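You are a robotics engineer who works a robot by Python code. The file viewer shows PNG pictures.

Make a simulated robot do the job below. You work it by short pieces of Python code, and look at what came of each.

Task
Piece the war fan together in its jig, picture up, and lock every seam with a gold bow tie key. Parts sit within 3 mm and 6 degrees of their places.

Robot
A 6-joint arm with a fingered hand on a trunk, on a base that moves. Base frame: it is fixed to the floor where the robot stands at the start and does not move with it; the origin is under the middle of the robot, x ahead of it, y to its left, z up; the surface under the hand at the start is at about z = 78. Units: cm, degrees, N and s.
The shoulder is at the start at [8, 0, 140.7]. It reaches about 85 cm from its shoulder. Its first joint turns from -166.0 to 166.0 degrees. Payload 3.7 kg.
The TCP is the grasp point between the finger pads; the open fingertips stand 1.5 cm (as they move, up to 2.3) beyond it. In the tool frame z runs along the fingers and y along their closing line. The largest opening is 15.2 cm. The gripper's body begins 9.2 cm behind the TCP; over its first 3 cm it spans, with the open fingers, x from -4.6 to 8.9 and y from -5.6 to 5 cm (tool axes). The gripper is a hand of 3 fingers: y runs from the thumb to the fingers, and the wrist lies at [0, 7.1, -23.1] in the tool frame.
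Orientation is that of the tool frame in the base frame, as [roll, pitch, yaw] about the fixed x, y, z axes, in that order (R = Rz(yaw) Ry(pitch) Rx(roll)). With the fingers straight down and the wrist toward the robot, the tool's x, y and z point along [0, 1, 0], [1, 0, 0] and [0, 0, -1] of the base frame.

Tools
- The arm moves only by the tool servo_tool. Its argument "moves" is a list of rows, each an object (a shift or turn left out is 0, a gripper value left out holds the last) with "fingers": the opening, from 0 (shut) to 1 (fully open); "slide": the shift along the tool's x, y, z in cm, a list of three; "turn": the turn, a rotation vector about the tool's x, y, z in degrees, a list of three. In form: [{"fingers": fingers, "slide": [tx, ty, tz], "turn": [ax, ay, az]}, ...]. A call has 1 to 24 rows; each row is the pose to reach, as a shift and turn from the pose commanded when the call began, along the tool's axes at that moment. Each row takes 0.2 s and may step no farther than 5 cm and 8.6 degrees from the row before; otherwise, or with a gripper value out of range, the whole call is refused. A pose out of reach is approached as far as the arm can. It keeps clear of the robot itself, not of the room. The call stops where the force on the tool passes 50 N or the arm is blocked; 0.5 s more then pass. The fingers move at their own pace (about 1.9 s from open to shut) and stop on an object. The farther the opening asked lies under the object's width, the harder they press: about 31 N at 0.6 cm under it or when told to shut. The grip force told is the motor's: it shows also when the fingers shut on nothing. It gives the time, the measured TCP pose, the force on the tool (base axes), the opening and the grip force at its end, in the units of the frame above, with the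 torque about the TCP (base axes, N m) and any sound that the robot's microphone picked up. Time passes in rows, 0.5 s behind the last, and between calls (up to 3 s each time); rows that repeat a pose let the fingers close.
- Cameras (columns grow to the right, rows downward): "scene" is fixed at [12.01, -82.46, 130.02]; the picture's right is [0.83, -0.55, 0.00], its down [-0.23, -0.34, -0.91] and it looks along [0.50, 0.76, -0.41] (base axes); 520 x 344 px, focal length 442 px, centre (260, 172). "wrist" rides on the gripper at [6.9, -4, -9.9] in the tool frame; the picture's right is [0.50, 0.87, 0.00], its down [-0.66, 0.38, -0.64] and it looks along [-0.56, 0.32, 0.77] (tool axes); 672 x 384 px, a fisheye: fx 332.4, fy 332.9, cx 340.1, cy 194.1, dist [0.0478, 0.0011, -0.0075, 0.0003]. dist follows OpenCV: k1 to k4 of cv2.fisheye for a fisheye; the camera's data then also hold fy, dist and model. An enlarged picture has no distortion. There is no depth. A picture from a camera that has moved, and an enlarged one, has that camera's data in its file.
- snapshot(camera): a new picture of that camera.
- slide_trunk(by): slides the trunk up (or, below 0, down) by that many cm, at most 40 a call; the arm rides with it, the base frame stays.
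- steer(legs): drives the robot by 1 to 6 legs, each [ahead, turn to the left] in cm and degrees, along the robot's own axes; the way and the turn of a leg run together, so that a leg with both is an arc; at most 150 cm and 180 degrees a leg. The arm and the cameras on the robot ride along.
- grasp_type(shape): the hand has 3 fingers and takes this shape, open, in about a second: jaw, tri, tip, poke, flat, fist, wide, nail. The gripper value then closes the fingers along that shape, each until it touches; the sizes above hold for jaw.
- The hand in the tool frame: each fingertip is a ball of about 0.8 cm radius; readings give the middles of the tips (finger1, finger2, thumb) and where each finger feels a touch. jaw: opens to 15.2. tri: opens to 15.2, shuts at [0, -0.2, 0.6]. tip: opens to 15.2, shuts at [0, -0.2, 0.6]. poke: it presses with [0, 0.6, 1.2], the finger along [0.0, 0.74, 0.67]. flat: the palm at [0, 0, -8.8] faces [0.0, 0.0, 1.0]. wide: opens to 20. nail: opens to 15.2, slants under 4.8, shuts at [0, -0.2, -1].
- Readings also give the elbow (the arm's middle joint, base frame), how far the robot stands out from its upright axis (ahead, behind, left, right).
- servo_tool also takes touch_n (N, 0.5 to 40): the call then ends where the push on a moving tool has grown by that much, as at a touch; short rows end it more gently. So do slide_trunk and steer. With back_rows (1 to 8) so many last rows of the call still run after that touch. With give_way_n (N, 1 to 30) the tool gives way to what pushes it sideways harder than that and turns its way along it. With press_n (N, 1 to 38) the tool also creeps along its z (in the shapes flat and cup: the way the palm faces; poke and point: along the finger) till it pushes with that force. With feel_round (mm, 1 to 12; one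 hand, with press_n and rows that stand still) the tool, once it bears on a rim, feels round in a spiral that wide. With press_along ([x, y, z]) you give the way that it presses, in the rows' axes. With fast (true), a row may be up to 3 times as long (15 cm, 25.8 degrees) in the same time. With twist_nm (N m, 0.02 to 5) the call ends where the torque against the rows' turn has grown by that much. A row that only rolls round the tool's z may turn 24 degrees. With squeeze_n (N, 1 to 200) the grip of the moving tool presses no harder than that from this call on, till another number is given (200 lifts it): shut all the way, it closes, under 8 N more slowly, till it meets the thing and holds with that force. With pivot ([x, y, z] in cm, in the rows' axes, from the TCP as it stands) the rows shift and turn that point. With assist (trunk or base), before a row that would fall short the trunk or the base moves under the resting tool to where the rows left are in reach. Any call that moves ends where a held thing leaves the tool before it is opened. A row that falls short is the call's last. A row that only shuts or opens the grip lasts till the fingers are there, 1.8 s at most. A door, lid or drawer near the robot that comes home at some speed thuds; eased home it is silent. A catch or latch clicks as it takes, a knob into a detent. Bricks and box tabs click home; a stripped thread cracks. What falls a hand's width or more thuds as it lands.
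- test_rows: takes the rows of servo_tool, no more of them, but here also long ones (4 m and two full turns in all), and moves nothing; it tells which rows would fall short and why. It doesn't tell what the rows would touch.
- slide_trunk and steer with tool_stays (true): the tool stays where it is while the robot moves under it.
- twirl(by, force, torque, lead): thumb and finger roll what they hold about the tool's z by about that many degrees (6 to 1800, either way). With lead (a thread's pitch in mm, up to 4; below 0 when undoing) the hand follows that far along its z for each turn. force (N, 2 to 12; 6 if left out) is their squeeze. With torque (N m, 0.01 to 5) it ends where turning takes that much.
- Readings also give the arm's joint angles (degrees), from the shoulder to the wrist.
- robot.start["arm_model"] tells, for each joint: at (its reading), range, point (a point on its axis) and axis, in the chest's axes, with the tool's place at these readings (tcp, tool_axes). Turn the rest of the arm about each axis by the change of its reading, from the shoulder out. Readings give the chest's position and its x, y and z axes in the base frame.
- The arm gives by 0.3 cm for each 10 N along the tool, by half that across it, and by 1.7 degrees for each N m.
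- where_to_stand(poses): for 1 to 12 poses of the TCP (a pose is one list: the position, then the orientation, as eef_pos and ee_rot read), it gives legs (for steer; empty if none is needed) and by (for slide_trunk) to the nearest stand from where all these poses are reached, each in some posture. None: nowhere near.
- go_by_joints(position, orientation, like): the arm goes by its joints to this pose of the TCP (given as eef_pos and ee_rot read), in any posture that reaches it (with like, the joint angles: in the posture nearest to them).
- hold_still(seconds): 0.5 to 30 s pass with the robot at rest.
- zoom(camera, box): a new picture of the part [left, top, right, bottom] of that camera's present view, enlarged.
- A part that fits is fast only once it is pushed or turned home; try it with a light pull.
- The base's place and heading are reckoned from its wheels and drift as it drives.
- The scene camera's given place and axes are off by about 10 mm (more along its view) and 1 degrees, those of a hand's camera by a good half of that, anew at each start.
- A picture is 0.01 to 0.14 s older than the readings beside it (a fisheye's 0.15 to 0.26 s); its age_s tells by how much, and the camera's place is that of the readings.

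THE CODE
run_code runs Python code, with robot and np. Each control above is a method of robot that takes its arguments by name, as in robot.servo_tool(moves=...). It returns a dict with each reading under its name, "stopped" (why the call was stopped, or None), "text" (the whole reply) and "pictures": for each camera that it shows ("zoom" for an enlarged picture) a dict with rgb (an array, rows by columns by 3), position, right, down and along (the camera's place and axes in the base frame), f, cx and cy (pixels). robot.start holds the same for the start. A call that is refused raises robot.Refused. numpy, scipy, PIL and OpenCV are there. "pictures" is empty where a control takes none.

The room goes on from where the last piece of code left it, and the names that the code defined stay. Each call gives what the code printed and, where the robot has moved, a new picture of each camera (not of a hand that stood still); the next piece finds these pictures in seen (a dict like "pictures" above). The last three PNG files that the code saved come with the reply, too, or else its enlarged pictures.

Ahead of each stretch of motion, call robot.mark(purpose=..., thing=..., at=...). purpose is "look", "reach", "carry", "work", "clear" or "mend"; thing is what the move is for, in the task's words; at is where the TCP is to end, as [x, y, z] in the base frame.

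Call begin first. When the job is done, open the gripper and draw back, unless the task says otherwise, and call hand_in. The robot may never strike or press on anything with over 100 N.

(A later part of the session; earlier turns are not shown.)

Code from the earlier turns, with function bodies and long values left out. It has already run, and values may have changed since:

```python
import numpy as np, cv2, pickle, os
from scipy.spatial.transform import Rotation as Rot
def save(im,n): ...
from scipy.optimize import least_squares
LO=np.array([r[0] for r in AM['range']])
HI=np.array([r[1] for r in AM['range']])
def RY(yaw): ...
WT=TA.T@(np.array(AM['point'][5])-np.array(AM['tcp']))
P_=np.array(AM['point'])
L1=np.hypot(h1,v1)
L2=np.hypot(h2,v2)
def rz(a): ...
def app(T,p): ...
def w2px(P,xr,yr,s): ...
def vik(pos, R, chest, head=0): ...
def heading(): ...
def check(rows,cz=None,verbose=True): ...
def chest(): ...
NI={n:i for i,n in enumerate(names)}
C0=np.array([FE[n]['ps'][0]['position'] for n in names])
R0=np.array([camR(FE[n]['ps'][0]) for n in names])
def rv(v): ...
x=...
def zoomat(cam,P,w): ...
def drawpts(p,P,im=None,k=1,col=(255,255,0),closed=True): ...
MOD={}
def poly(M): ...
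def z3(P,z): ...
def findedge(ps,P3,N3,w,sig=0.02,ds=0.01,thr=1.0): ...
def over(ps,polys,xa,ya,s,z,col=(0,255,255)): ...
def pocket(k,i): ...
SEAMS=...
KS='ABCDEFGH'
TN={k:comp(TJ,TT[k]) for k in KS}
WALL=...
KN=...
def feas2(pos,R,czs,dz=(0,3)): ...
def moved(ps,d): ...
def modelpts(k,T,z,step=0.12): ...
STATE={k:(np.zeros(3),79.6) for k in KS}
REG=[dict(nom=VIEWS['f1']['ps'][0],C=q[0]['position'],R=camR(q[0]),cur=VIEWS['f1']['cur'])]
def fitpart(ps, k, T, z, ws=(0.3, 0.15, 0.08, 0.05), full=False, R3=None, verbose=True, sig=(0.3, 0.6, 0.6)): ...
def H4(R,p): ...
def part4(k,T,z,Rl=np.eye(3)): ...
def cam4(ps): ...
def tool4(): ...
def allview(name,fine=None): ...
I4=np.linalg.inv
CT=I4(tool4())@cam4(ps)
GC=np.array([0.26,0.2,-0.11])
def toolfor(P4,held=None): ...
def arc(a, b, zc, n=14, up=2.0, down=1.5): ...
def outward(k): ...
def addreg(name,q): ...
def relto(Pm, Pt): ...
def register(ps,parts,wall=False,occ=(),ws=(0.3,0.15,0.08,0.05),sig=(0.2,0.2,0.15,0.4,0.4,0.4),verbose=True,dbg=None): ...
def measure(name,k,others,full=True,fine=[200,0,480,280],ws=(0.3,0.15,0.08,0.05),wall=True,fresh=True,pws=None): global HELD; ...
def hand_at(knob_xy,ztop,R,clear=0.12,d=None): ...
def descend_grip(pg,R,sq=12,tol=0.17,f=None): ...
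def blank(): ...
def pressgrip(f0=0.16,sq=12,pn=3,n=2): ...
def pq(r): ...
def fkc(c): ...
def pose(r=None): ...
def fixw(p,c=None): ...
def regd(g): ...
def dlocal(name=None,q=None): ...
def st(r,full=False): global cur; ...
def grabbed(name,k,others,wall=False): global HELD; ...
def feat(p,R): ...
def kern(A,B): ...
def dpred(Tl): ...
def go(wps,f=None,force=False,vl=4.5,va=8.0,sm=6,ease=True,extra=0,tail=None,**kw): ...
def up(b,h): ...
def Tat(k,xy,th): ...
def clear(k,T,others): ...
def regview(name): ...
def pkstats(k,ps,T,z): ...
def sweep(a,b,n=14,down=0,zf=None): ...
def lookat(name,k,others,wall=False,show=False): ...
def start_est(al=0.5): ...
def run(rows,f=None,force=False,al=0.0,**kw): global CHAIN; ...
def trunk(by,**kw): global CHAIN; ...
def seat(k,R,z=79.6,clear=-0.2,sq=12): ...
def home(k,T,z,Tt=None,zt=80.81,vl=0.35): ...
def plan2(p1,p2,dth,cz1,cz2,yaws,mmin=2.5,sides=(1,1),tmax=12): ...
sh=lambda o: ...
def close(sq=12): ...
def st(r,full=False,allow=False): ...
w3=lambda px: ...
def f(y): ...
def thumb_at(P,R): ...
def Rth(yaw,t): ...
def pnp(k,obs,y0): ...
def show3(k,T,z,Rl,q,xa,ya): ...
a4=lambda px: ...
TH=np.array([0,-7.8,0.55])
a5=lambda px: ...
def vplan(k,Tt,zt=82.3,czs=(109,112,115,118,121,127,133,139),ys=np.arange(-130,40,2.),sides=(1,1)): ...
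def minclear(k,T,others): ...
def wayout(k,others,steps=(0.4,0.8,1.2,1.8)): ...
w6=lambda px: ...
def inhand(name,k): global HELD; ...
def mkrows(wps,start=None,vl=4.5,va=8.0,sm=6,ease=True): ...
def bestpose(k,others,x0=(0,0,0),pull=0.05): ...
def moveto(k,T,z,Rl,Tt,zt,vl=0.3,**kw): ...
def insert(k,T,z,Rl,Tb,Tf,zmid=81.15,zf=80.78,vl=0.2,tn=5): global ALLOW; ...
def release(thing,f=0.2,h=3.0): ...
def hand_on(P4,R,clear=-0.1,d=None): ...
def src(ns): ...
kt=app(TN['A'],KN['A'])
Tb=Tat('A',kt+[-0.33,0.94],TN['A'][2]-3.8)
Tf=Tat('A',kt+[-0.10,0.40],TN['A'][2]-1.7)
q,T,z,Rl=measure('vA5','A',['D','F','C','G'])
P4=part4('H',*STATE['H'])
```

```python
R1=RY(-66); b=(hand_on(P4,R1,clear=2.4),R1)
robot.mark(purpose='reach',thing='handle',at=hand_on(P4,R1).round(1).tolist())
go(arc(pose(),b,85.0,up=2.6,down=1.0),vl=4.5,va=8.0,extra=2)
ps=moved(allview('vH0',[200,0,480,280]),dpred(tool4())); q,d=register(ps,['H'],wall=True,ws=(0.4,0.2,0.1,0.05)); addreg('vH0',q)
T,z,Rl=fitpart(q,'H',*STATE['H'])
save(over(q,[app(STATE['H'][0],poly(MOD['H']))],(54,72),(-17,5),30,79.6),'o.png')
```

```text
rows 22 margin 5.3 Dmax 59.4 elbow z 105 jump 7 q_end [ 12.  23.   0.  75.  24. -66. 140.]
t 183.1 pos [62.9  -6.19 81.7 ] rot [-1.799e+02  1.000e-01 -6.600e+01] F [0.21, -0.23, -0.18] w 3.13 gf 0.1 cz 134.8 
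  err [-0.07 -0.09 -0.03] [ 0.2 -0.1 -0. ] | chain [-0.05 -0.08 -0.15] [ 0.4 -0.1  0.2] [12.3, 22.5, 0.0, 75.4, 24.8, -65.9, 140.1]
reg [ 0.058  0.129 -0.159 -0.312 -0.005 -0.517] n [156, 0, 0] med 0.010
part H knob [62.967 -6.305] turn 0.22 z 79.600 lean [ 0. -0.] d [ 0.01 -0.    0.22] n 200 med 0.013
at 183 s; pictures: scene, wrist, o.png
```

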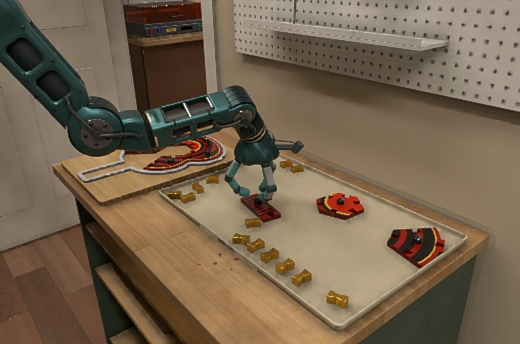

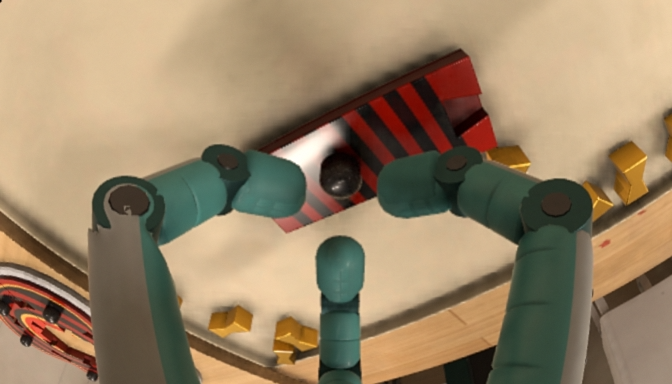

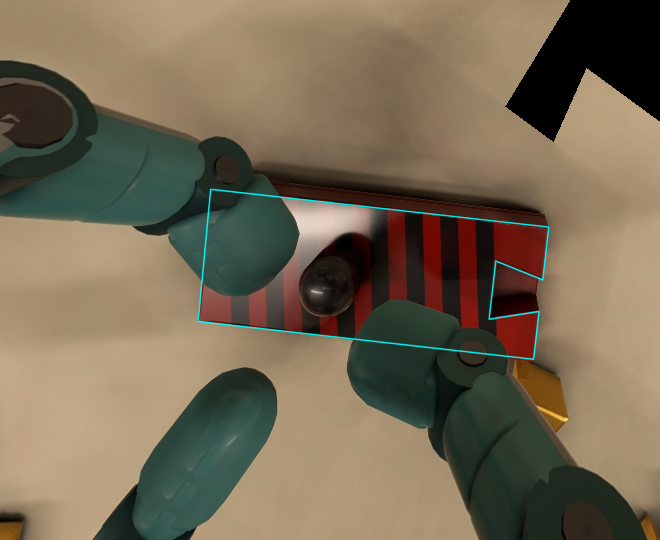

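```python
P4=part4('H',*STATE['H'])
b=(hand_on(P4,R1,clear=-0.1,d=dlocal()),R1); print(b[0])
ALLOW=True; r=go([up(b,0.5),b],vl=0.7,sm=0,extra=1,al=0.5); ALLOW=False
print(r['fingertips'],r.get('touch'))
if r['wrist_force'][2]<8:
    r=st(robot.servo_tool(moves=[{'fingers':0}]*3,press_n=3,squeeze_n=14)); CHAIN=None
    print(r['fingertips'],r.get('touch'))
    ps=moved(allview('vH1',[200,0,480,280]),dlocal()); T,z,Rl=fitpart(ps,'H',*STATE['H'],ws=(0.4,0.2,0.1,0.05),full=True,sig=(0.3,0.3,0.3))
    HELD=I4(cam4(ps))@part4('H',T,z,Rl); print('knob in tool',((CT@HELD)[:3,3]-GC).round(2),(CT@HELD)[:3,2].round(3))
blank()
```

```text
[62.86709915 -6.23636649 79.41422465]
rows 6 margin 32.2 Dmax 53.6 elbow z 105 jump 1 q_end [ 12.  23.   0.  70.  26. -61. 138.]
t 184.5 pos [62.85 -6.13 79.4 ] rot [-1.799e+02  1.000e-01 -6.590e+01] F [-0.2, 0.1, 3.0] w 3.12 gf 0.2 cz 134.81 
  err [-0.02  0.1  -0.02] [ 0.1 -0.   0.1] | chain [-0.05  0.07 -0.09] [ 0.3 -0.1  0.1] [12.2, 22.6, 0.0, 70.2, 25.8, -61.3, 137.7]
[[2.07, 1.2, -1.0], [-2.12, 1.14, -1.02], [-0.01, -2.36, -0.95]] [[1.97, 1.25, -0.16], [-2.11, 1.18, -0.18], None]
t 185.6 pos [62.87 -6.2  79.37] rot [-1.798e+02  1.000e-01 -6.600e+01] F [0.19, 0.03, 2.41] w 1.7 gf 13.9 cz 134.8 
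[[1.42, 0.82, -1.06], [-1.22, 0.68, -1.04], [0.01, -1.7, -1.02]] [[1.06, 0.55, -0.69], [-1.08, 0.55, -0.72], [-0.05, -1.3, -0.75]]
part H knob [62.917 -6.313] turn -0.45 z 79.492 lean [-0.01 -0.01] d [-0.04 -0.01 -0.45] n 170 med 0.007
knob in tool [ 0.02 -0.04 -0.34] [ 0.    -0.004 -1.   ]
at 186 s; pictures: scene, wrist, o.png
```

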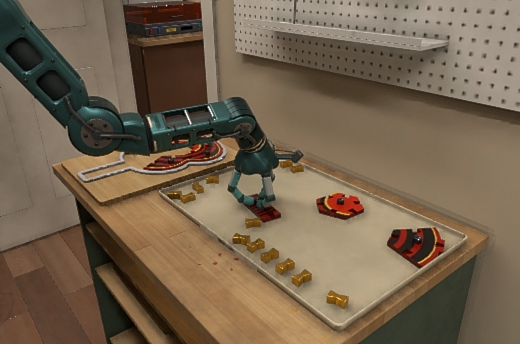

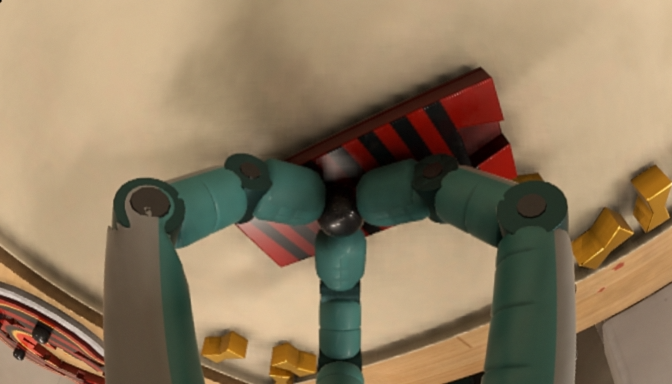

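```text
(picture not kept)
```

```python
robot.mark(purpose='carry',thing='handle',at=np.r_[app(TN['H'],KN['H']),80.6].round(1).tolist())
STATE['H']=(T,79.0)
b=toolfor(part4('H',TN['H'],82.3))
p,R=pose()
rows=mkrows([(p+[0,0,1.6],R)],vl=0.8,ease=False); rows+=mkrows(arc(rows[-1],b,84.3,up=1.2,down=0.6),start=rows[-1],vl=4.0,va=7.5); rows+=[rows[-1]]
run(rows)
print(cur['fingertips'],cur.get('touch'))
q,T,z,Rl=measure('vH2','H',['A','F','D','G'])
print(clear('H',T,[]))
save(over(q,[app(T,poly(MOD['H'])),app(TN['H'],poly(MOD['H']))],(30,54),(21,45),30,z),'o.png')
```

```text
rows 20 margin 20.4 Dmax 53.1 elbow z 103 jump 4 q_end [-44.  16.   0.  87.  39. -93. 106.]
t 190.1 pos [38.45 32.71 81.76] rot [179.8   0.4  33.9] F [-0.3, -0.3, -0.3] w 1.42 gf 14.0 cz 134.8 
  err [-0.16 -0.17 -0.28] [-0.5  0.2  0.1] | chain [-44.2, 15.4, 0.0, 86.6, 39.2, -93.0, 105.8]
[[1.31, 0.71, -1.11], [-1.21, 0.79, -1.1], [0.06, -1.62, -1.07]] [[0.8, 0.28, -0.41], [-0.78, 0.32, -0.65], [0.17, -0.97, -0.51]]
reg [ 0.123  0.105  0.041  0.078 -0.127 -0.086] n [128, 0, 0, 0, 1, 142] med 0.004
part H knob [38.556 33.172] turn 98.04 z 81.806 lean [-0.19  0.42] d [-0.05  0.11 -1.93] n 116 med 0.004
  off target [-0.079  0.066] -1.93
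{'wall': -0.08}
at 190 s; pictures: scene, wrist, o.png
```

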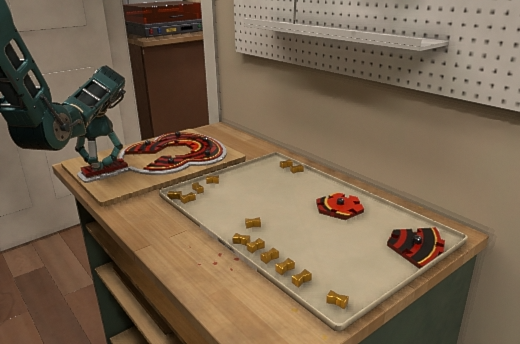

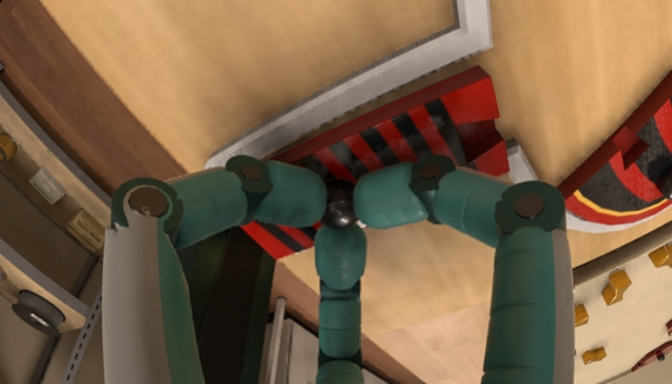

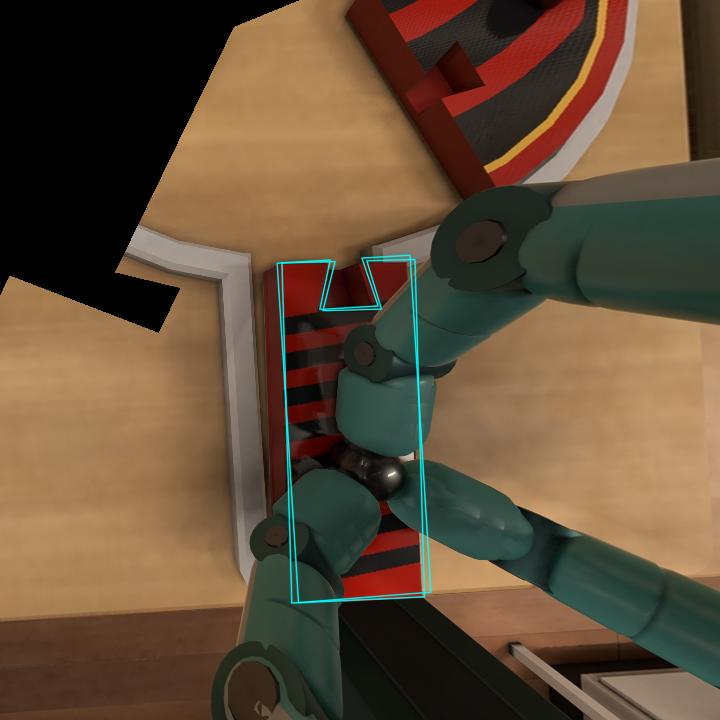

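```python
ktH=app(TN['H'],KN['H']); print(app(TN['H'],MOD['H']['V']).round(2)); print(WALL[WALL[:,0]<48].round(2)); print(app(TN['E'],MOD['E']['V']).round(2))
q,T,z,Rl=measure('vH2','H',['A','F','D','G']); REG.pop(-2)
Tb=bestpose('H',[])
save(over(q,[WALL],(32,50),(26,42),50,80.2),'o.png')
```

```text
[[33.93 35.07]
 [45.24 35.78]
 [45.51 31.35]
 [34.28 30.65]]
[[47.28 28.44]
 [46.36 31.25]
 [34.14 30.5 ]
 [33.84 35.21]
 [46.07 35.97]
 [46.59 38.71]
 [47.51 41.04]]
[[48.17 42.05]
 [55.78 36.93]
 [55.7  32.03]
 [48.02 27.19]
 [47.32 28.46]
 [46.41 31.19]
 [45.61 31.3 ]
 [45.35 35.83]
 [46.08 35.89]
 [46.53 38.4 ]
 [47.49 40.95]]
reg [ 0.03   0.025  0.017  0.029 -0.017 -0.023] n [130, 0, 0, 0, 1, 142] med 0.004
part H knob [38.549 33.214] turn 97.12 z 81.764 lean [0.33 0.93] d [-0.01  0.04 -0.92] n 148 med 0.011
  off target [-0.087  0.108] -2.85
best [0.06 0.  ] -0.05 {'wall': 0.14}
at 190 s; pictures: o.png
```

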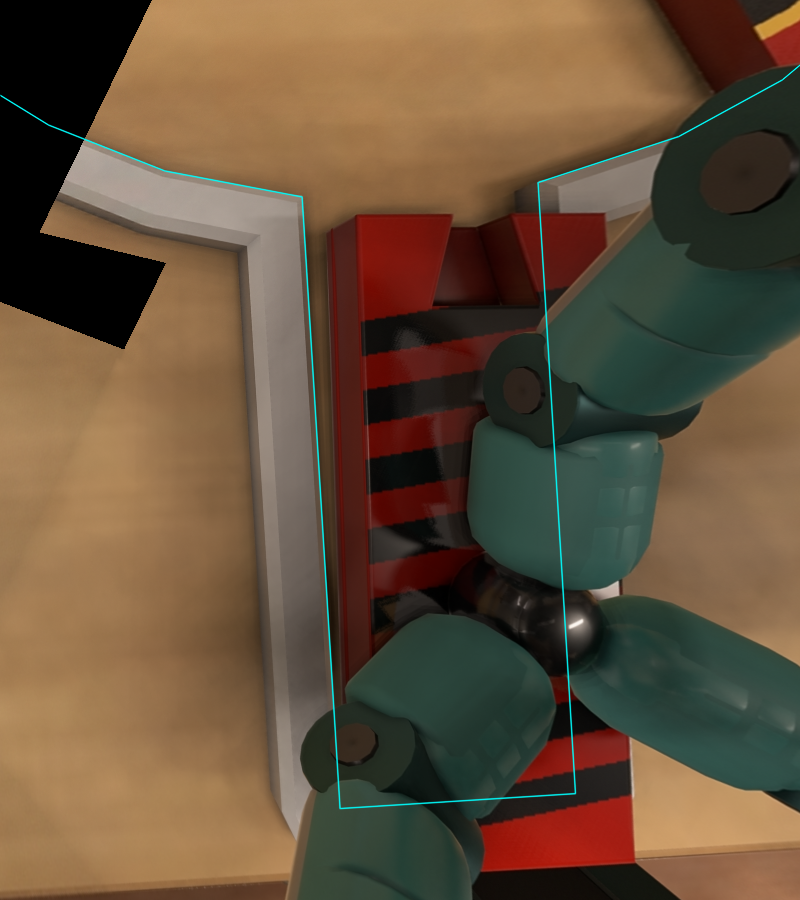

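```python
q,T,z,Rl=measure('vH2','H',['A','F','D','G'],pws=(0.3,0.15,0.08,0.05,0.05)); REG.pop(-2)
T,z,Rl=fitpart(q,'H',T,z,full=True,R3=Rl,sig=(0.3,1,1))
P0,N0=modelpts('H',T,z,0.1); c=np.r_[app(T,KN['H']),z]; P3=(P0-c)@Rl.T+c; N3=N0@Rl.T
off,g,ok=findedge(q,P3,N3,0.1)
im=over(q,[app(T,poly(MOD['H']))],(33,47),(28,39),70,z)
for P_i,N_i,o_i,k_i in zip(P3,N3,off,ok):
    if k_i: cv2.circle(im,tuple(w2px((P_i+N_i*o_i)[None,:2],(33,47),(28,39),70)[0].round().astype(int)),2,(255,255,0),-1)
save(im,'o.png')
```

```text
reg [ 0.031  0.025  0.011  0.018 -0.018 -0.023] n [123, 0, 0, 0, 1, 142] med 0.003
part H knob [38.582 33.253] turn 97.61 z 81.760 lean [1.21 1.77] d [0.03 0.04 0.5 ] n 162 med 0.007
  off target [-0.054  0.146] -2.36
part H knob [38.592 33.245] turn 97.54 z 81.753 lean [1.79 2.12] d [ 0.01 -0.01 -0.07] n 174 med 0.007
at 190 s; pictures: o.png
```

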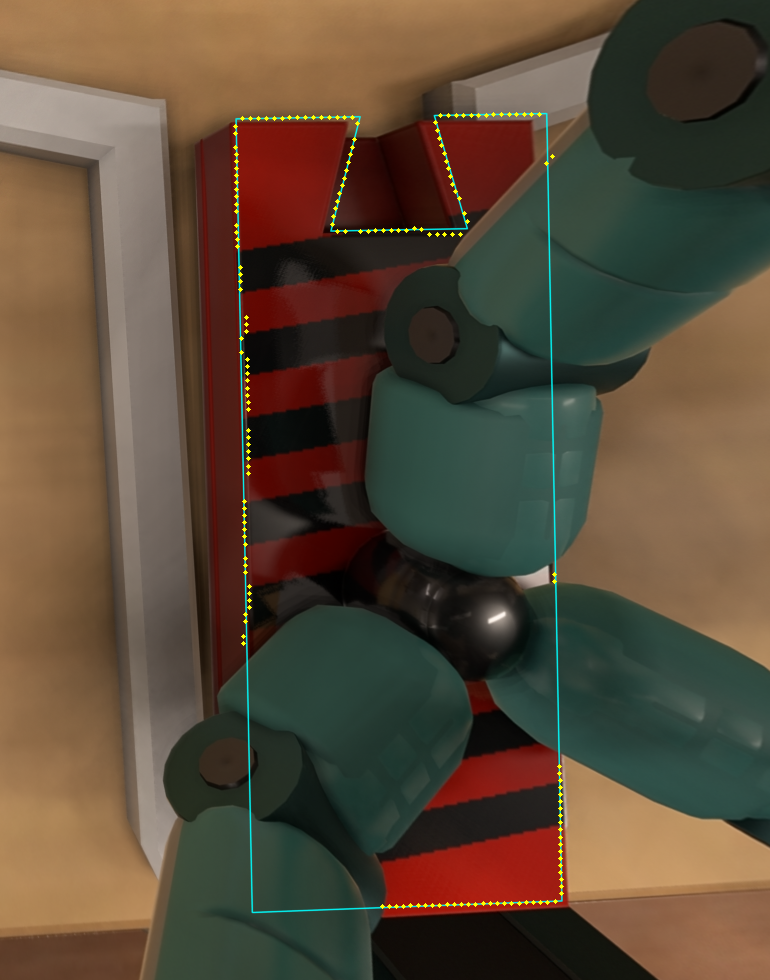

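```python
S=app(T,poly(MOD['H'])); print(S.round(2))
PH=poly(MOD['H']); C=q[0]['position']; zz=z
obs=[(236,122),(533,121),(568,906),(348,122),(324,235),(425,121)]
W3=[np.array([47-v/70,39-u/70,zz]) for u,v in obs]; idx=[int(np.linalg.norm(S-w[:2],axis=1).argmin()) for w in W3]; print(idx)
def f(y):
    R=rv(y[3:]); return np.concatenate([np.cross(R@np.r_[PH[i]-KN['H'],0]+y[:3]-C,(w-C)/np.linalg.norm(w-C)) for i,w in zip(idx,W3)])
s_=least_squares(f,np.r_[app(T,KN['H']),z,0,0,T[2]]); y=s_.x; Rr=rv(y[3:]); th=np.degrees(np.arctan2(Rr[1,0]-Rr[0,1],Rr[0,0]+Rr[1,1])); print(y.round(2),np.abs(s_.fun).max())
T,z,Rl=Tat('H',y[:2],th),y[2],Rr@rz(-th); print(th,np.degrees(Rot.from_matrix(Rl).as_rotvec()))
T,z,Rl=fitpart(q,'H',T,z,full=True,R3=Rl,sig=(0.3,1,1),ws=(0.1,0.06,0.04))
P4h=part4('H',T,z,Rl); V3=(np.c_[PH-KN['H'],np.zeros(len(PH))]@P4h[:3,:3].T+P4h[:3,3]); print(V3.round(2))
Vz=C+(V3-C)*((zz-C[2])/(V3[:,2]-C[2]))[:,None]
save(over(q,[Vz[:,:2]],(33,47),(28,39),70,zz),'o.png')
HELD=I4(cam4(q))@P4h; print('knob in tool',((CT@HELD)[:3,3]-GC).round(2),(CT@HELD)[:3,2].round(3))
```

```text
[[33.97 35.4 ]
 [45.31 35.63]
 [45.34 33.86]
 [43.71 34.28]
 [43.74 32.33]
 [45.36 32.8 ]
 [45.38 31.2 ]
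 [34.14 30.98]]
[1, 6, 7, 2, 3, 5]
[38.57 33.21 81.73  2.24  0.36 97.37] 0.051337308554864514
97.38276062208678 [ 1.06667028e+00  1.69930863e+00 -1.86072520e-14]
part H knob [38.59  33.247] turn 97.53 z 81.755 lean [1.6  2.04] d [0.02 0.03 0.15] n 152 med 0.006
[[33.97 35.4  81.98]
 [45.3  35.64 81.58]
 [45.33 33.87 81.53]
 [43.7  34.28 81.6 ]
 [43.73 32.33 81.55]
 [45.35 32.81 81.5 ]
 [45.38 31.2  81.46]
 [34.14 30.98 81.85]]
knob in tool [ 0.11 -0.2  -0.05] [ 0.008  0.044 -0.999]
at 190 s; pictures: o.png
```

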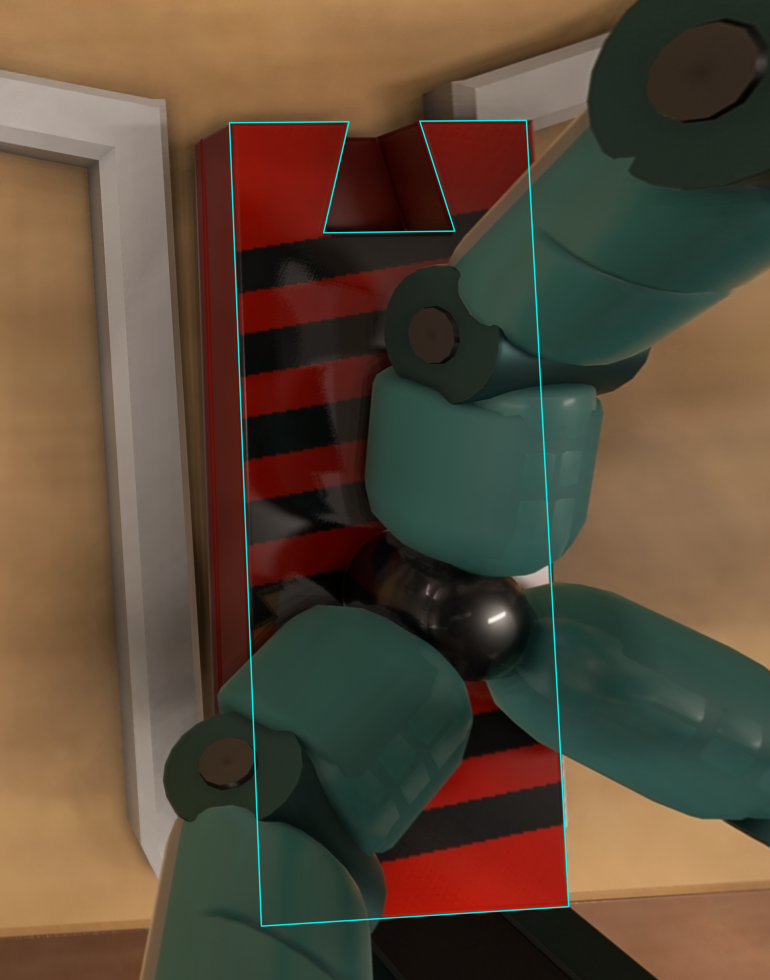

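```python
T=Tat('H',app(T,KN['H'])+[0,-0.03],T[2]-0.4)
ax=np.array([np.cos(np.radians(3.6)),np.sin(np.radians(3.6))])
Tb=Tat('H',ktH+ax*0.35,TN['H'][2]); Tf=Tat('H',ktH+ax*0.25,TN['H'][2]); print(clear('H',Tb,[]))
Pm=part4('H',T,z,Rl); w=[relto(Pm,part4('H',Tb,81.8)),relto(Pm,part4('H',Tb,81.3)),relto(Pm,part4('H',Tf,80.82))]
ALLOW=True; r=go(w,vl=0.25,va=1.5,sm=0,ease=False,extra=1,touch_n=5); ALLOW=False
print(r['fingertips'],r.get('touch'))
q,T,z,Rl=measure('vH3','H',['A','F','D','G'])
T,z,Rl=fitpart(q,'H',T,z,full=True,R3=Rl,sig=(0.3,1,1))
print(clear('H',T,[]))
save(over(q,[app(T,poly(MOD['H']))],(33,47),(28,39),70,z),'o.png')
```

```text
{'wall': 0.14}
rows 8 margin 20.6 Dmax 49.7 elbow z 103 jump 1 q_end [-45.  16.   0.  84.  37. -93. 103.]
t 192.2 pos [38.85 32.77 80.9 ] rot [177.7  -0.5  36.5] F [-0.2, 0.1, 1.3] w 1.46 gf 13.8 cz 134.8 
  err [0.07 0.16 0.07] [ 0.3  0.2 -0.2] | chain [0.07 0.16 0.07] [ 0.3  0.2 -0.2] [-45.1, 16.1, 0.0, 84.2, 37.2, -92.6, 102.8]
[[1.31, 0.71, -1.11], [-1.21, 0.79, -1.1], [0.06, -1.62, -1.07]] [[0.81, 0.3, -0.52], [-0.64, 0.31, -0.55], [0.09, -0.98, -0.61]]
reg [-0.02   0.036  0.012  0.01   0.007  0.019] n [109, 0, 0, 0, 0, 168] med 0.004
part H knob [38.911 33.281] turn 100.29 z 80.910 lean [0.54 0.49] d [-0.   -0.03  0.11] n 160 med 0.008
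  off target [0.276 0.175] 0.32
part H knob [38.914 33.277] turn 100.27 z 80.907 lean [0.66 0.55] d [ 0.   -0.   -0.01] n 152 med 0.007
{'wall': -0.05}
at 192 s; pictures: scene, wrist, o.png
```

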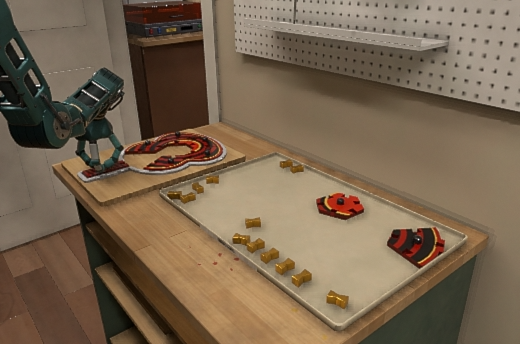

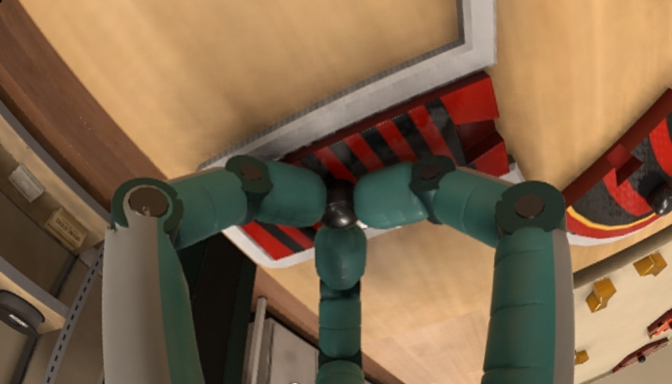

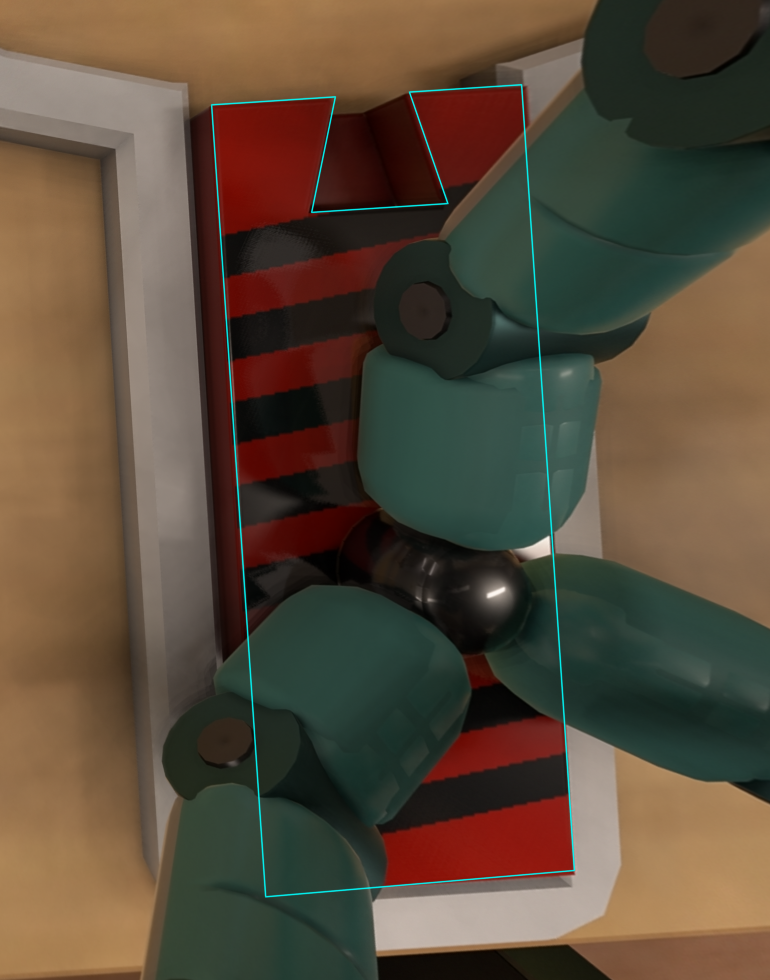

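```python
def seam(s,ST):
    a,i,b,j=s; c1,t1,_,_=pocket(a,i); c2,t2,_,_=pocket(b,j); Ta,Tb=ST[a],ST[b]
    c1=app(Ta,c1);c2=app(Tb,c2); t1=rz(Ta[2])[:2,:2]@t1; t2=-rz(Tb[2])[:2,:2]@t2; t=(t1+t2)/np.linalg.norm(t1+t2); n=np.array([-t[1],t[0]])
    return (c1+c2)/2,np.degrees(np.arctan2(n[1],n[0])),(c2-c1)@n,(c2-c1)@t,np.degrees(np.arcsin(np.cross(t1,t2)))
def seams(ST):
    for s in SEAMS:
        c,a,g,l,da=seam(s,ST); print(s[0]+s[2],c.round(2),'ang %.1f gap %.2f lat %.2f da %.2f'%(a,g,l,da))
ST={k:(STATE[k][0] if STATE[k][1]>80 else TN[k]) for k in KS}; seams(ST)
moveto('H',T,z,Rl,Tat('H',ktH+[0.0,0.02],100),80.79,vl=0.2)
q,T,z,Rl=measure('vH4','H',['A','F','D','G'])
print(clear('H',T,[])); blank()
```

```text
BC [66.04 34.59] ang 2.5 gap 0.14 lat -0.06 da -0.01
BD [63.69 30.11] ang -57.3 gap 0.16 lat -0.04 da 0.15
BA [58.53 30.26] ang -122.7 gap 0.06 lat -0.09 da -0.26
BE [55.81 34.48] ang 179.1 gap 0.14 lat -0.01 da -0.02
BF [58.65 38.58] ang 119.6 gap 0.15 lat 0.01 da -0.27
BG [63.66 38.79] ang 58.0 gap 0.12 lat -0.07 da 0.17
CG [69.49 39.4 ] ang 118.5 gap 0.13 lat -0.08 da -0.05
CD [69.8  29.82] ang -118.2 gap 0.18 lat -0.04 da -0.23
DA [61.17 26.07] ang 178.1 gap 0.08 lat 0.02 da -0.10
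AE [51.94 29.55] ang 122.2 gap 0.19 lat -0.09 da 0.04
EF [52.   39.57] ang 56.0 gap 0.16 lat -0.03 da -0.06
FG [61.29 43.57] ang 2.4 gap 0.06 lat 0.01 da 0.08
EH [45.43 33.52] ang -176.6 gap 0.10 lat -0.08 da 0.05
rows 3 margin 22.5 Dmax 49.6 elbow z 103 jump 0 q_end [-46.  16.   0.  85.  36. -92. 104.]
t 193.3 pos [38.56 32.67 80.91] rot [176.9  -0.8  36.7] F [1.1, 0.5, 2.5] w 1.45 gf 14.7 cz 134.8 
  err [-0.01  0.05  0.12] [ 0.2 -0.2  0.4] | chain [0.06 0.21 0.19] [ 0.5 -0.   0.2] [-45.8, 15.5, 0.0, 85.3, 36.3, -92.6, 103.3]
reg [ 0.002 -0.019 -0.03   0.015  0.03  -0.108] n [104, 0, 0, 0, 1, 168] med 0.004
part H knob [38.605 33.165] turn 100.30 z 80.905 lean [0.17 0.34] d [-0.    0.01 -0.01] n 161 med 0.008
  off target [-0.031  0.059] 0.33
{'wall': 0.04}
at 193 s; pictures: scene, wrist, o.png
```

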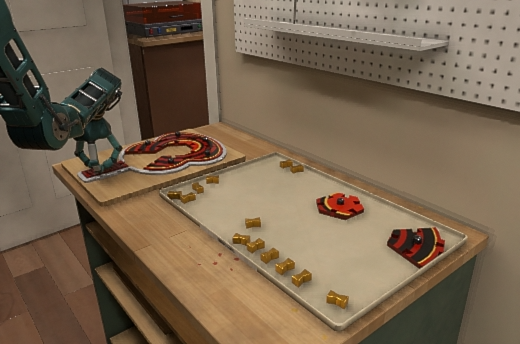

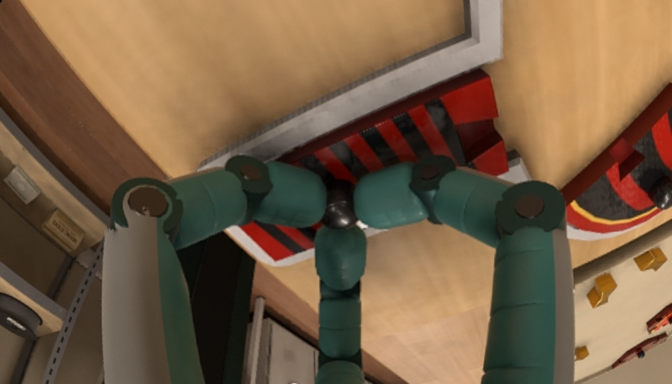

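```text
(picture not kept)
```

```python
STATE['H']=(T,80.8)
release('handle')
zE=zoomat('scene',np.r_[app(STATE['E'][0],KN['E']),79.6],130); zB=zoomat('scene',np.r_[app(STATE['B'][0],KN['B']),79.6],110)
save(drawpts(zE,z3(app(STATE['E'][0],poly(MOD['E'])),79.6)),'e.png'); save(drawpts(zB,z3(app(STATE['B'][0],poly(MOD['B'])),79.6)),'b.png')
print(app(STATE['E'][0],poly(MOD['E'])).round(1)); print(app(STATE['B'][0],MOD['B']['V']).round(1)); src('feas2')
```

```text
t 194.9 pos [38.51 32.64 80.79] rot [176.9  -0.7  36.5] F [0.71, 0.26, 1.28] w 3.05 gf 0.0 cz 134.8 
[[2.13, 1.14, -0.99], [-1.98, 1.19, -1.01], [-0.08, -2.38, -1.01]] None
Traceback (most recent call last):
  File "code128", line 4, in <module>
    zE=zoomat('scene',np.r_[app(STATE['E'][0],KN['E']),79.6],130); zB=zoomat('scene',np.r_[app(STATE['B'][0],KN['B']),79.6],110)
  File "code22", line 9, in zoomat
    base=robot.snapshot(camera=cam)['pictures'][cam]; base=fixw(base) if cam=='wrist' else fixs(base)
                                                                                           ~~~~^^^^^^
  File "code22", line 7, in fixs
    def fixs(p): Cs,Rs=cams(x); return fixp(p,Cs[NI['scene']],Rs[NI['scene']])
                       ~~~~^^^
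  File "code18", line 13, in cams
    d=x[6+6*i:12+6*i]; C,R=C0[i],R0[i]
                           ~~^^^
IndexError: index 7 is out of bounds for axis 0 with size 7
at 195 s; pictures: scene, wrist
```

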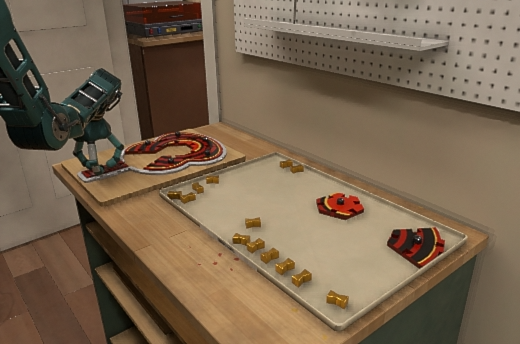

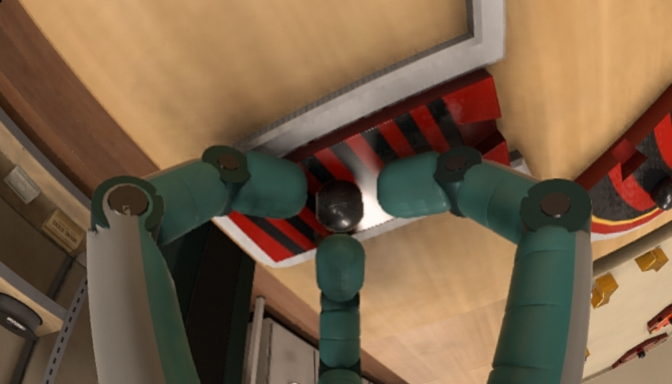

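```python
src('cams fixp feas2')
print(NI,len(x),np.shape(C0),np.shape(R0)); print(np.round(C0,2) if np.size(C0)<60 else '')
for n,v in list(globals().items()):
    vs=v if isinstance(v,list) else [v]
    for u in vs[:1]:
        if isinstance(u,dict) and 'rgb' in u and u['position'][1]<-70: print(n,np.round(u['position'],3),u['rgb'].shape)
blank()
```

```text
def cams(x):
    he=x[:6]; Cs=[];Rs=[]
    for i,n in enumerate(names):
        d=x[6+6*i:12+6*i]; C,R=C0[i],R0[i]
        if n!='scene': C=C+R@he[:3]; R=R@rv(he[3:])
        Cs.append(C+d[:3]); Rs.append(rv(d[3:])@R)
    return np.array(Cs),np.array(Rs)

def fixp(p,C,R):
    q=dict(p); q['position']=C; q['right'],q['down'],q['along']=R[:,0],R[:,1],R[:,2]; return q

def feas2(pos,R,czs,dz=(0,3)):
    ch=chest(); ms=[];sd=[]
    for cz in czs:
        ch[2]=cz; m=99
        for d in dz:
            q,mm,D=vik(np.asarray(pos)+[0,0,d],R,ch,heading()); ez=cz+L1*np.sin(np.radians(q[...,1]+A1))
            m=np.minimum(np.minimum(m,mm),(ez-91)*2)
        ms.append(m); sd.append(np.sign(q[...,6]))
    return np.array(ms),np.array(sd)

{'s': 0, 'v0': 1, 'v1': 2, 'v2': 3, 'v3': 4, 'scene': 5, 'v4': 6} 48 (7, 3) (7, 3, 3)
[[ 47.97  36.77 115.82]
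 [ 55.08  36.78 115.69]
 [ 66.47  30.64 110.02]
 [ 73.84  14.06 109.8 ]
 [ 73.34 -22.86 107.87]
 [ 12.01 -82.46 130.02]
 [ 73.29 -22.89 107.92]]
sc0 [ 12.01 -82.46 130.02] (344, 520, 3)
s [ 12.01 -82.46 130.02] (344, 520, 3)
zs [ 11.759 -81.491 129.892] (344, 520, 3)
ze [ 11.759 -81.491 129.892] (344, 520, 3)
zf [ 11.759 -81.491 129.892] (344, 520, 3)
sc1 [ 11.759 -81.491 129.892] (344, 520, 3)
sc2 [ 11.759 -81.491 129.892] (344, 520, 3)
at 195 s; pictures: o.png
```

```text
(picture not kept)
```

```python
names=['s','v0','v1','v2','v3','scene','v4']
zE=zoomat('scene',np.r_[app(STATE['E'][0],KN['E']),79.6],130); zB=zoomat('scene',np.r_[app(STATE['B'][0],KN['B']),79.6],110)
save(drawpts(zE,z3(app(STATE['E'][0],poly(MOD['E'])),79.6),k=2),'e.png'); save(drawpts(zB,z3(app(STATE['B'][0],poly(MOD['B'])),79.6),k=2),'b.png')
print(app(STATE['E'][0],poly(MOD['E'])).round(1).tolist()); print(app(STATE['B'][0],MOD['B']['V']).round(1).tolist())
def centroid(V):
    X,Y=V.T;X2,Y2=np.roll(V,-1,0).T;c=X*Y2-X2*Y; return np.array([((X+X2)*c).sum(),((Y+Y2)*c).sum()])/(3*c.sum())
print('centroid-knob',{k:(centroid(poly(MOD[k]))-KN[k]).round(2) for k in KS})
print('place E: yaw range by chest')
pE=np.r_[app(TN['E'],KN['E']),80.6]; ys=np.arange(-180,180,2.); R1=np.array([RY(y) for y in ys])
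for cz in (107,111,115,119,123,127,131,135,139):
    m,s_=feas2(pE,R1,[cz],(0,2.5)); ok=m[0]>2
    print(cz,'+',[int(f(ys[ok&(s_[0]>0)])) for f in (min,max)] if (ok&(s_[0]>0)).any() else None,'-',[int(f(ys[ok&(s_[0]<0)])) for f in (min,max)] if (ok&(s_[0]<0)).any() else None)
```

```text
[[73.6, -43.9], [74.1, -39.9], [75.6, -40.5], [75.9, -38.6], [74.2, -38.8], [74.8, -34.8], [76.5, -34.0], [76.8, -35.6], [78.5, -34.8], [77.4, -33.5], [79.2, -32.7], [82.6, -34.8], [81.4, -36.0], [83.0, -37.0], [83.5, -35.3], [86.9, -37.4], [86.1, -38.6], [84.1, -40.6], [84.3, -41.4], [82.8, -42.3], [82.4, -40.6], [80.7, -41.6], [81.9, -42.8], [80.4, -43.7], [80.0, -43.0], [77.5, -43.8], [74.8, -44.0]]
[[81.7, -13.4], [83.9, -18.1], [81.0, -23.0], [75.2, -22.9], [72.6, -17.2], [75.3, -13.1]]
centroid-knob {'A': array([ 1.12, -0.26]), 'B': array([-0.06,  0.1 ]), 'C': array([-0.75, -0.05]), 'D': array([0.34, 1.15]), 'E': array([ 0.05, -0.24]), 'F': array([-0.8 ,  0.46]), 'G': array([0.09, 1.16]), 'H': array([-0.05, -0.87])}
place E: yaw range by chest
107 + None - None
111 + None - None
115 + None - None
119 + [-2, 34] - [-126, -90]
123 + [-34, 44] - [-136, -58]
127 + [-36, 56] - [-148, -56]
131 + [-36, 72] - [-164, -56]
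135 + [-38, 52] - [-144, -54]
139 + [-38, 30] - [-122, -54]
at 195 s; pictures: e.png, b.png
```

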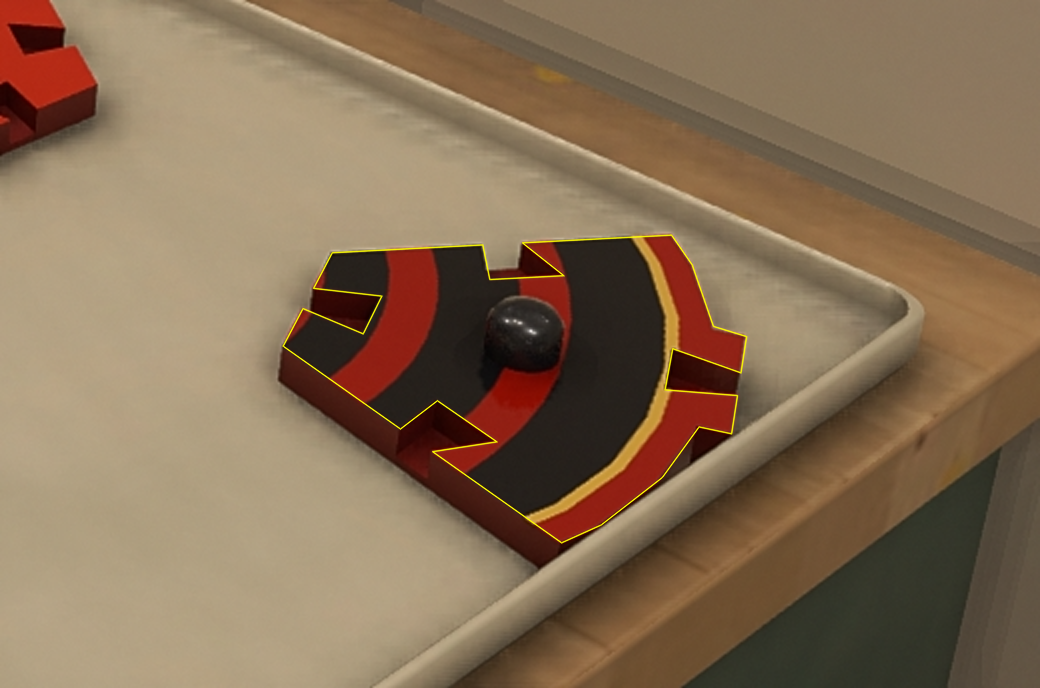

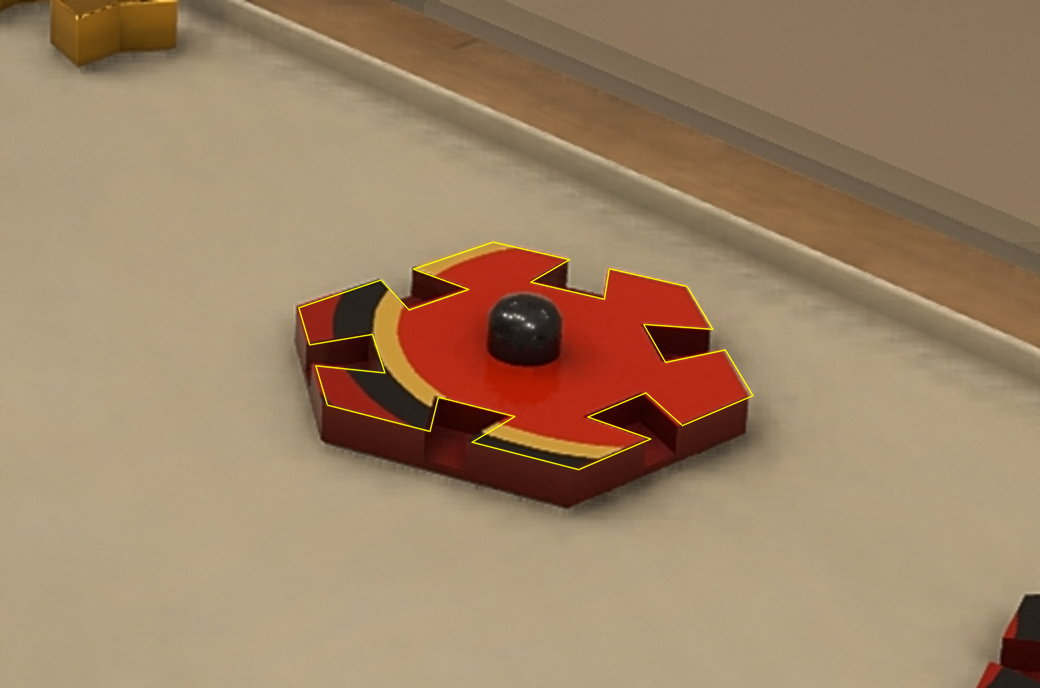

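```python
S0=(chest()+P_[1])[:2]; print(S0)
def Rphi(p,phi): return RY(phi-90+np.degrees(np.arctan2(p[1]-S0[1],p[0]-S0[0])))
print('phi=180 feasibility: chest, z -> r range')
rs=np.arange(25,70,0.5); P=np.c_[S0[0]+rs,0*rs,0*rs]
for cz in (123,127,131,135,139):
    o=[]
    for z_ in (84,88,92,96):
        best=[]
        for ph in (120,150,180):
            P[:,2]=z_; m,s_=feas2(P,np.tile(RY(ph-90),(len(rs),1,1)),[cz],(0,)); best.append(m[0])
        ok=np.min(best,0)>2; o.append((z_,(rs[ok].min(),rs[ok].max()) if ok.any() else None))
    print(cz,[(a,b and tuple(map(float,b))) for a,b in o])
print('pick: max r by phi')
for cz in (111,115,119,123,127,131):
    o=[]
    for ph in (10,30,50,70,80,90,100):
        P[:,2]=79.3; m,s_=feas2(P,np.tile(RY(ph-90),(len(rs),1,1)),[cz],(0,2.5)); ok=m[0]>2; o.append((ph,(float(rs[ok].min()),float(rs[ok].max())) if ok.any() else None))
    print(cz,o)
blank()
```

```text
[14.69 -0.06]
phi=180 feasibility: chest, z -> r range
123 [(84, None), (88, None), (92, None), (96, None)]
127 [(84, None), (88, None), (92, None), (96, None)]
131 [(84, None), (88, None), (92, None), (96, None)]
135 [(84, None), (88, None), (92, None), (96, None)]
139 [(84, None), (88, None), (92, None), (96, None)]
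pick: max r by phi
111 [(10, (62.5, 66.0)), (30, (59.0, 65.0)), (50, (57.5, 63.5)), (70, (55.0, 61.0)), (80, (54.5, 60.0)), (90, (56.5, 58.5)), (100, (57.5, 57.5))]
115 [(10, (60.0, 65.5)), (30, (56.0, 64.5)), (50, (54.5, 62.5)), (70, (52.0, 60.5)), (80, (52.0, 59.0)), (90, (54.5, 58.0)), (100, (56.0, 57.0))]
119 [(10, (56.0, 64.5)), (30, (51.5, 63.5)), (50, (50.0, 61.5)), (70, (47.5, 59.5)), (80, (48.5, 58.0)), (90, (52.0, 57.0)), (100, (54.0, 56.0))]
123 [(10, (50.5, 63.0)), (30, (45.0, 62.0)), (50, (43.5, 60.5)), (70, (41.0, 58.0)), (80, (44.0, 57.0)), (90, (48.0, 55.5)), (100, (51.5, 54.5))]
127 [(10, (25.0, 61.5)), (30, (25.0, 60.5)), (50, (25.0, 59.0)), (70, (27.5, 56.5)), (80, (37.5, 55.5)), (90, (43.5, 54.0)), (100, (47.5, 53.0))]
131 [(10, (25.0, 59.5)), (30, (25.0, 58.5)), (50, (25.0, 57.0)), (70, (25.0, 54.5)), (80, (26.0, 53.5)), (90, (36.5, 52.0)), (100, (43.0, 51.0))]
at 195 s; pictures: o.png
```

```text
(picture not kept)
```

```python
kE=app(STATE['E'][0],KN['E']); u=(S0-kE)/np.linalg.norm(S0-kE); print(u,np.linalg.norm(S0-kE),TH)
def tiltout(p,t):
    r=np.r_[p[:2]-S0,0]; r/=np.linalg.norm(r); return rv(np.cross(r,[0,0,1.])*t)   # fingers point outward for t>0
FT=np.array([[6.6,3.9,0.55],[-6.6,3.9,0.55]])
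for cz in (109,111,113,115):
    for t in (3,4,5,6):
        for ph in (10,14):
            P=np.r_[kE-u*2.2,80.8]; R=tiltout(P,t)@Rphi(P,ph); b=thumb_at(P,R); m,ez,_=check([up(b,2.2),b],cz,False)
            if m>0: print(cz,t,ph,'m %.1f ez %.0f'%(m,ez),(b[0]+FT@R.T).round(1).tolist())
for cz in (111,113,117,121,123):
    o=[]
    for s in (8,10,12,14,16,18,19):
        P=np.r_[kE-u*1.85+u*s,80.8]; R=tiltout(P,0 if s<13 else -4)@Rphi(P,12); b=thumb_at(P,R); m,ez,_=check([b],cz,False); o.append((s,round(float(m)),round(float(ez),1)))
    print(cz,o)
blank()
```

```text
[-0.8592451   0.51156413] 75.19999407003837 [ 0.   -7.8   0.55]
111 [(8, 5, 94.7), (10, 4, 92.8), (12, 4, 91.1), (14, 3, 91.3), (16, 2, 89.9), (18, 2, 88.7), (19, 2, 88.1)]
113 [(8, 5, 95.9), (10, 5, 93.9), (12, 4, 92.3), (14, 3, 92.4), (16, 3, 91.0), (18, 2, 89.7), (19, 2, 89.1)]
117 [(8, 6, 98.6), (10, 6, 96.5), (12, 5, 94.8), (14, 4, 94.9), (16, 4, 93.4), (18, 3, 92.1), (19, 3, 91.5)]
121 [(8, 8, 101.8), (10, 7, 99.5), (12, 6, 97.7), (14, 5, 97.7), (16, 5, 96.2), (18, 5, 94.9), (19, 4, 94.3)]
123 [(8, 9, 103.6), (10, 8, 101.2), (12, 7, 99.3), (14, 6, 99.2), (16, 6, 97.7), (18, 5, 96.4), (19, 5, 95.8)]
at 195 s; pictures: o.png
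```

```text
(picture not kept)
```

```python
TH=np.array([0,-8.4,0.6]); FT=np.array([[7.3,4.2,0.6],[-7.3,4.2,0.6]])
for cz in (105,108,111,113,115):
    for t in (3,4,5,6,7):
        for ph in (10,14,18):
            P=np.r_[kE-u*2.1,80.8]; R=tiltout(P,t)@Rphi(P,ph); b=thumb_at(P,R); rows=[up(b,2.0),b]; m,ez,_=check(rows,cz,False)
            ch=chest(); ch[2]=cz; qq,mm,D=vik(b[0],R,ch,heading())
            if m>-2 and ph<18: print(cz,t,ph,'m %.1f ez %.0f D %.1f j7 %.0f'%(m,ez,D,qq[6]),(b[0]+FT@R.T).round(1).tolist())
print(dpred(H4(R,b[0])).round(2),L1+L2)
blank()
```

```text
105 4 10 m -1.1 ez 103 D 60.6 j7 166 [[67.2, -41.5, 80.2], [72.4, -27.9, 80.0]]
105 5 10 m 0.8 ez 100 D 60.3 j7 166 [[67.2, -41.5, 80.0], [72.4, -27.9, 79.8]]
105 5 14 m -0.4 ez 101 D 60.5 j7 160 [[67.4, -42.5, 80.0], [71.6, -28.5, 79.7]]
105 6 10 m 2.7 ez 99 D 59.9 j7 167 [[67.2, -41.6, 79.8], [72.4, -27.9, 79.5]]
105 6 14 m 1.5 ez 100 D 60.1 j7 161 [[67.4, -42.5, 79.9], [71.6, -28.6, 79.5]]
105 7 10 m 4.5 ez 98 D 59.5 j7 167 [[67.2, -41.6, 79.6], [72.4, -27.9, 79.3]]
105 7 14 m 3.3 ez 98 D 59.8 j7 161 [[67.4, -42.5, 79.7], [71.6, -28.6, 79.3]]
108 4 10 m -1.8 ez 105 D 60.8 j7 164 [[67.2, -41.5, 80.2], [72.4, -27.9, 80.0]]
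108 5 10 m 0.0 ez 102 D 60.4 j7 165 [[67.2, -41.5, 80.0], [72.4, -27.9, 79.8]]
108 5 14 m -1.2 ez 104 D 60.7 j7 159 [[67.4, -42.5, 80.0], [71.6, -28.5, 79.7]]
108 6 10 m 1.8 ez 101 D 60.1 j7 166 [[67.2, -41.6, 79.8], [72.4, -27.9, 79.5]]
108 6 14 m 0.6 ez 102 D 60.3 j7 160 [[67.4, -42.5, 79.9], [71.6, -28.6, 79.5]]
108 7 10 m 3.6 ez 99 D 59.7 j7 166 [[67.2, -41.6, 79.6], [72.4, -27.9, 79.3]]
108 7 14 m 2.4 ez 100 D 59.9 j7 160 [[67.4, -42.5, 79.7], [71.6, -28.6, 79.3]]
111 5 10 m -1.5 ez 105 D 60.7 j7 163 [[67.2, -41.5, 80.0], [72.4, -27.9, 79.8]]
111 6 10 m 0.2 ez 103 D 60.4 j7 165 [[67.2, -41.6, 79.8], [72.4, -27.9, 79.5]]
111 6 14 m -1.0 ez 104 D 60.6 j7 157 [[67.4, -42.5, 79.9], [71.6, -28.6, 79.5]]
111 7 10 m 1.8 ez 102 D 60.1 j7 165 [[67.2, -41.6, 79.6], [72.4, -27.9, 79.3]]
111 7 14 m 0.6 ez 103 D 60.3 j7 158 [[67.4, -42.5, 79.7], [71.6, -28.6, 79.3]]
113 6 10 m -1.3 ez 105 D 60.7 j7 163 [[67.2, -41.6, 79.8], [72.4, -27.9, 79.5]]
113 7 10 m 0.3 ez 104 D 60.4 j7 164 [[67.2, -41.6, 79.6], [72.4, -27.9, 79.3]]
113 7 14 m -0.9 ez 105 D 60.6 j7 157 [[67.4, -42.5, 79.7], [71.6, -28.6, 79.3]]
115 7 10 m -1.6 ez 106 D 60.7 j7 161 [[67.2, -41.6, 79.6], [72.4, -27.9, 79.3]]
[-0.11 -0.28 -0.25  0.15 -0.05 -0.07] 60.72028142885561
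at 195 s; pictures: o.png
```

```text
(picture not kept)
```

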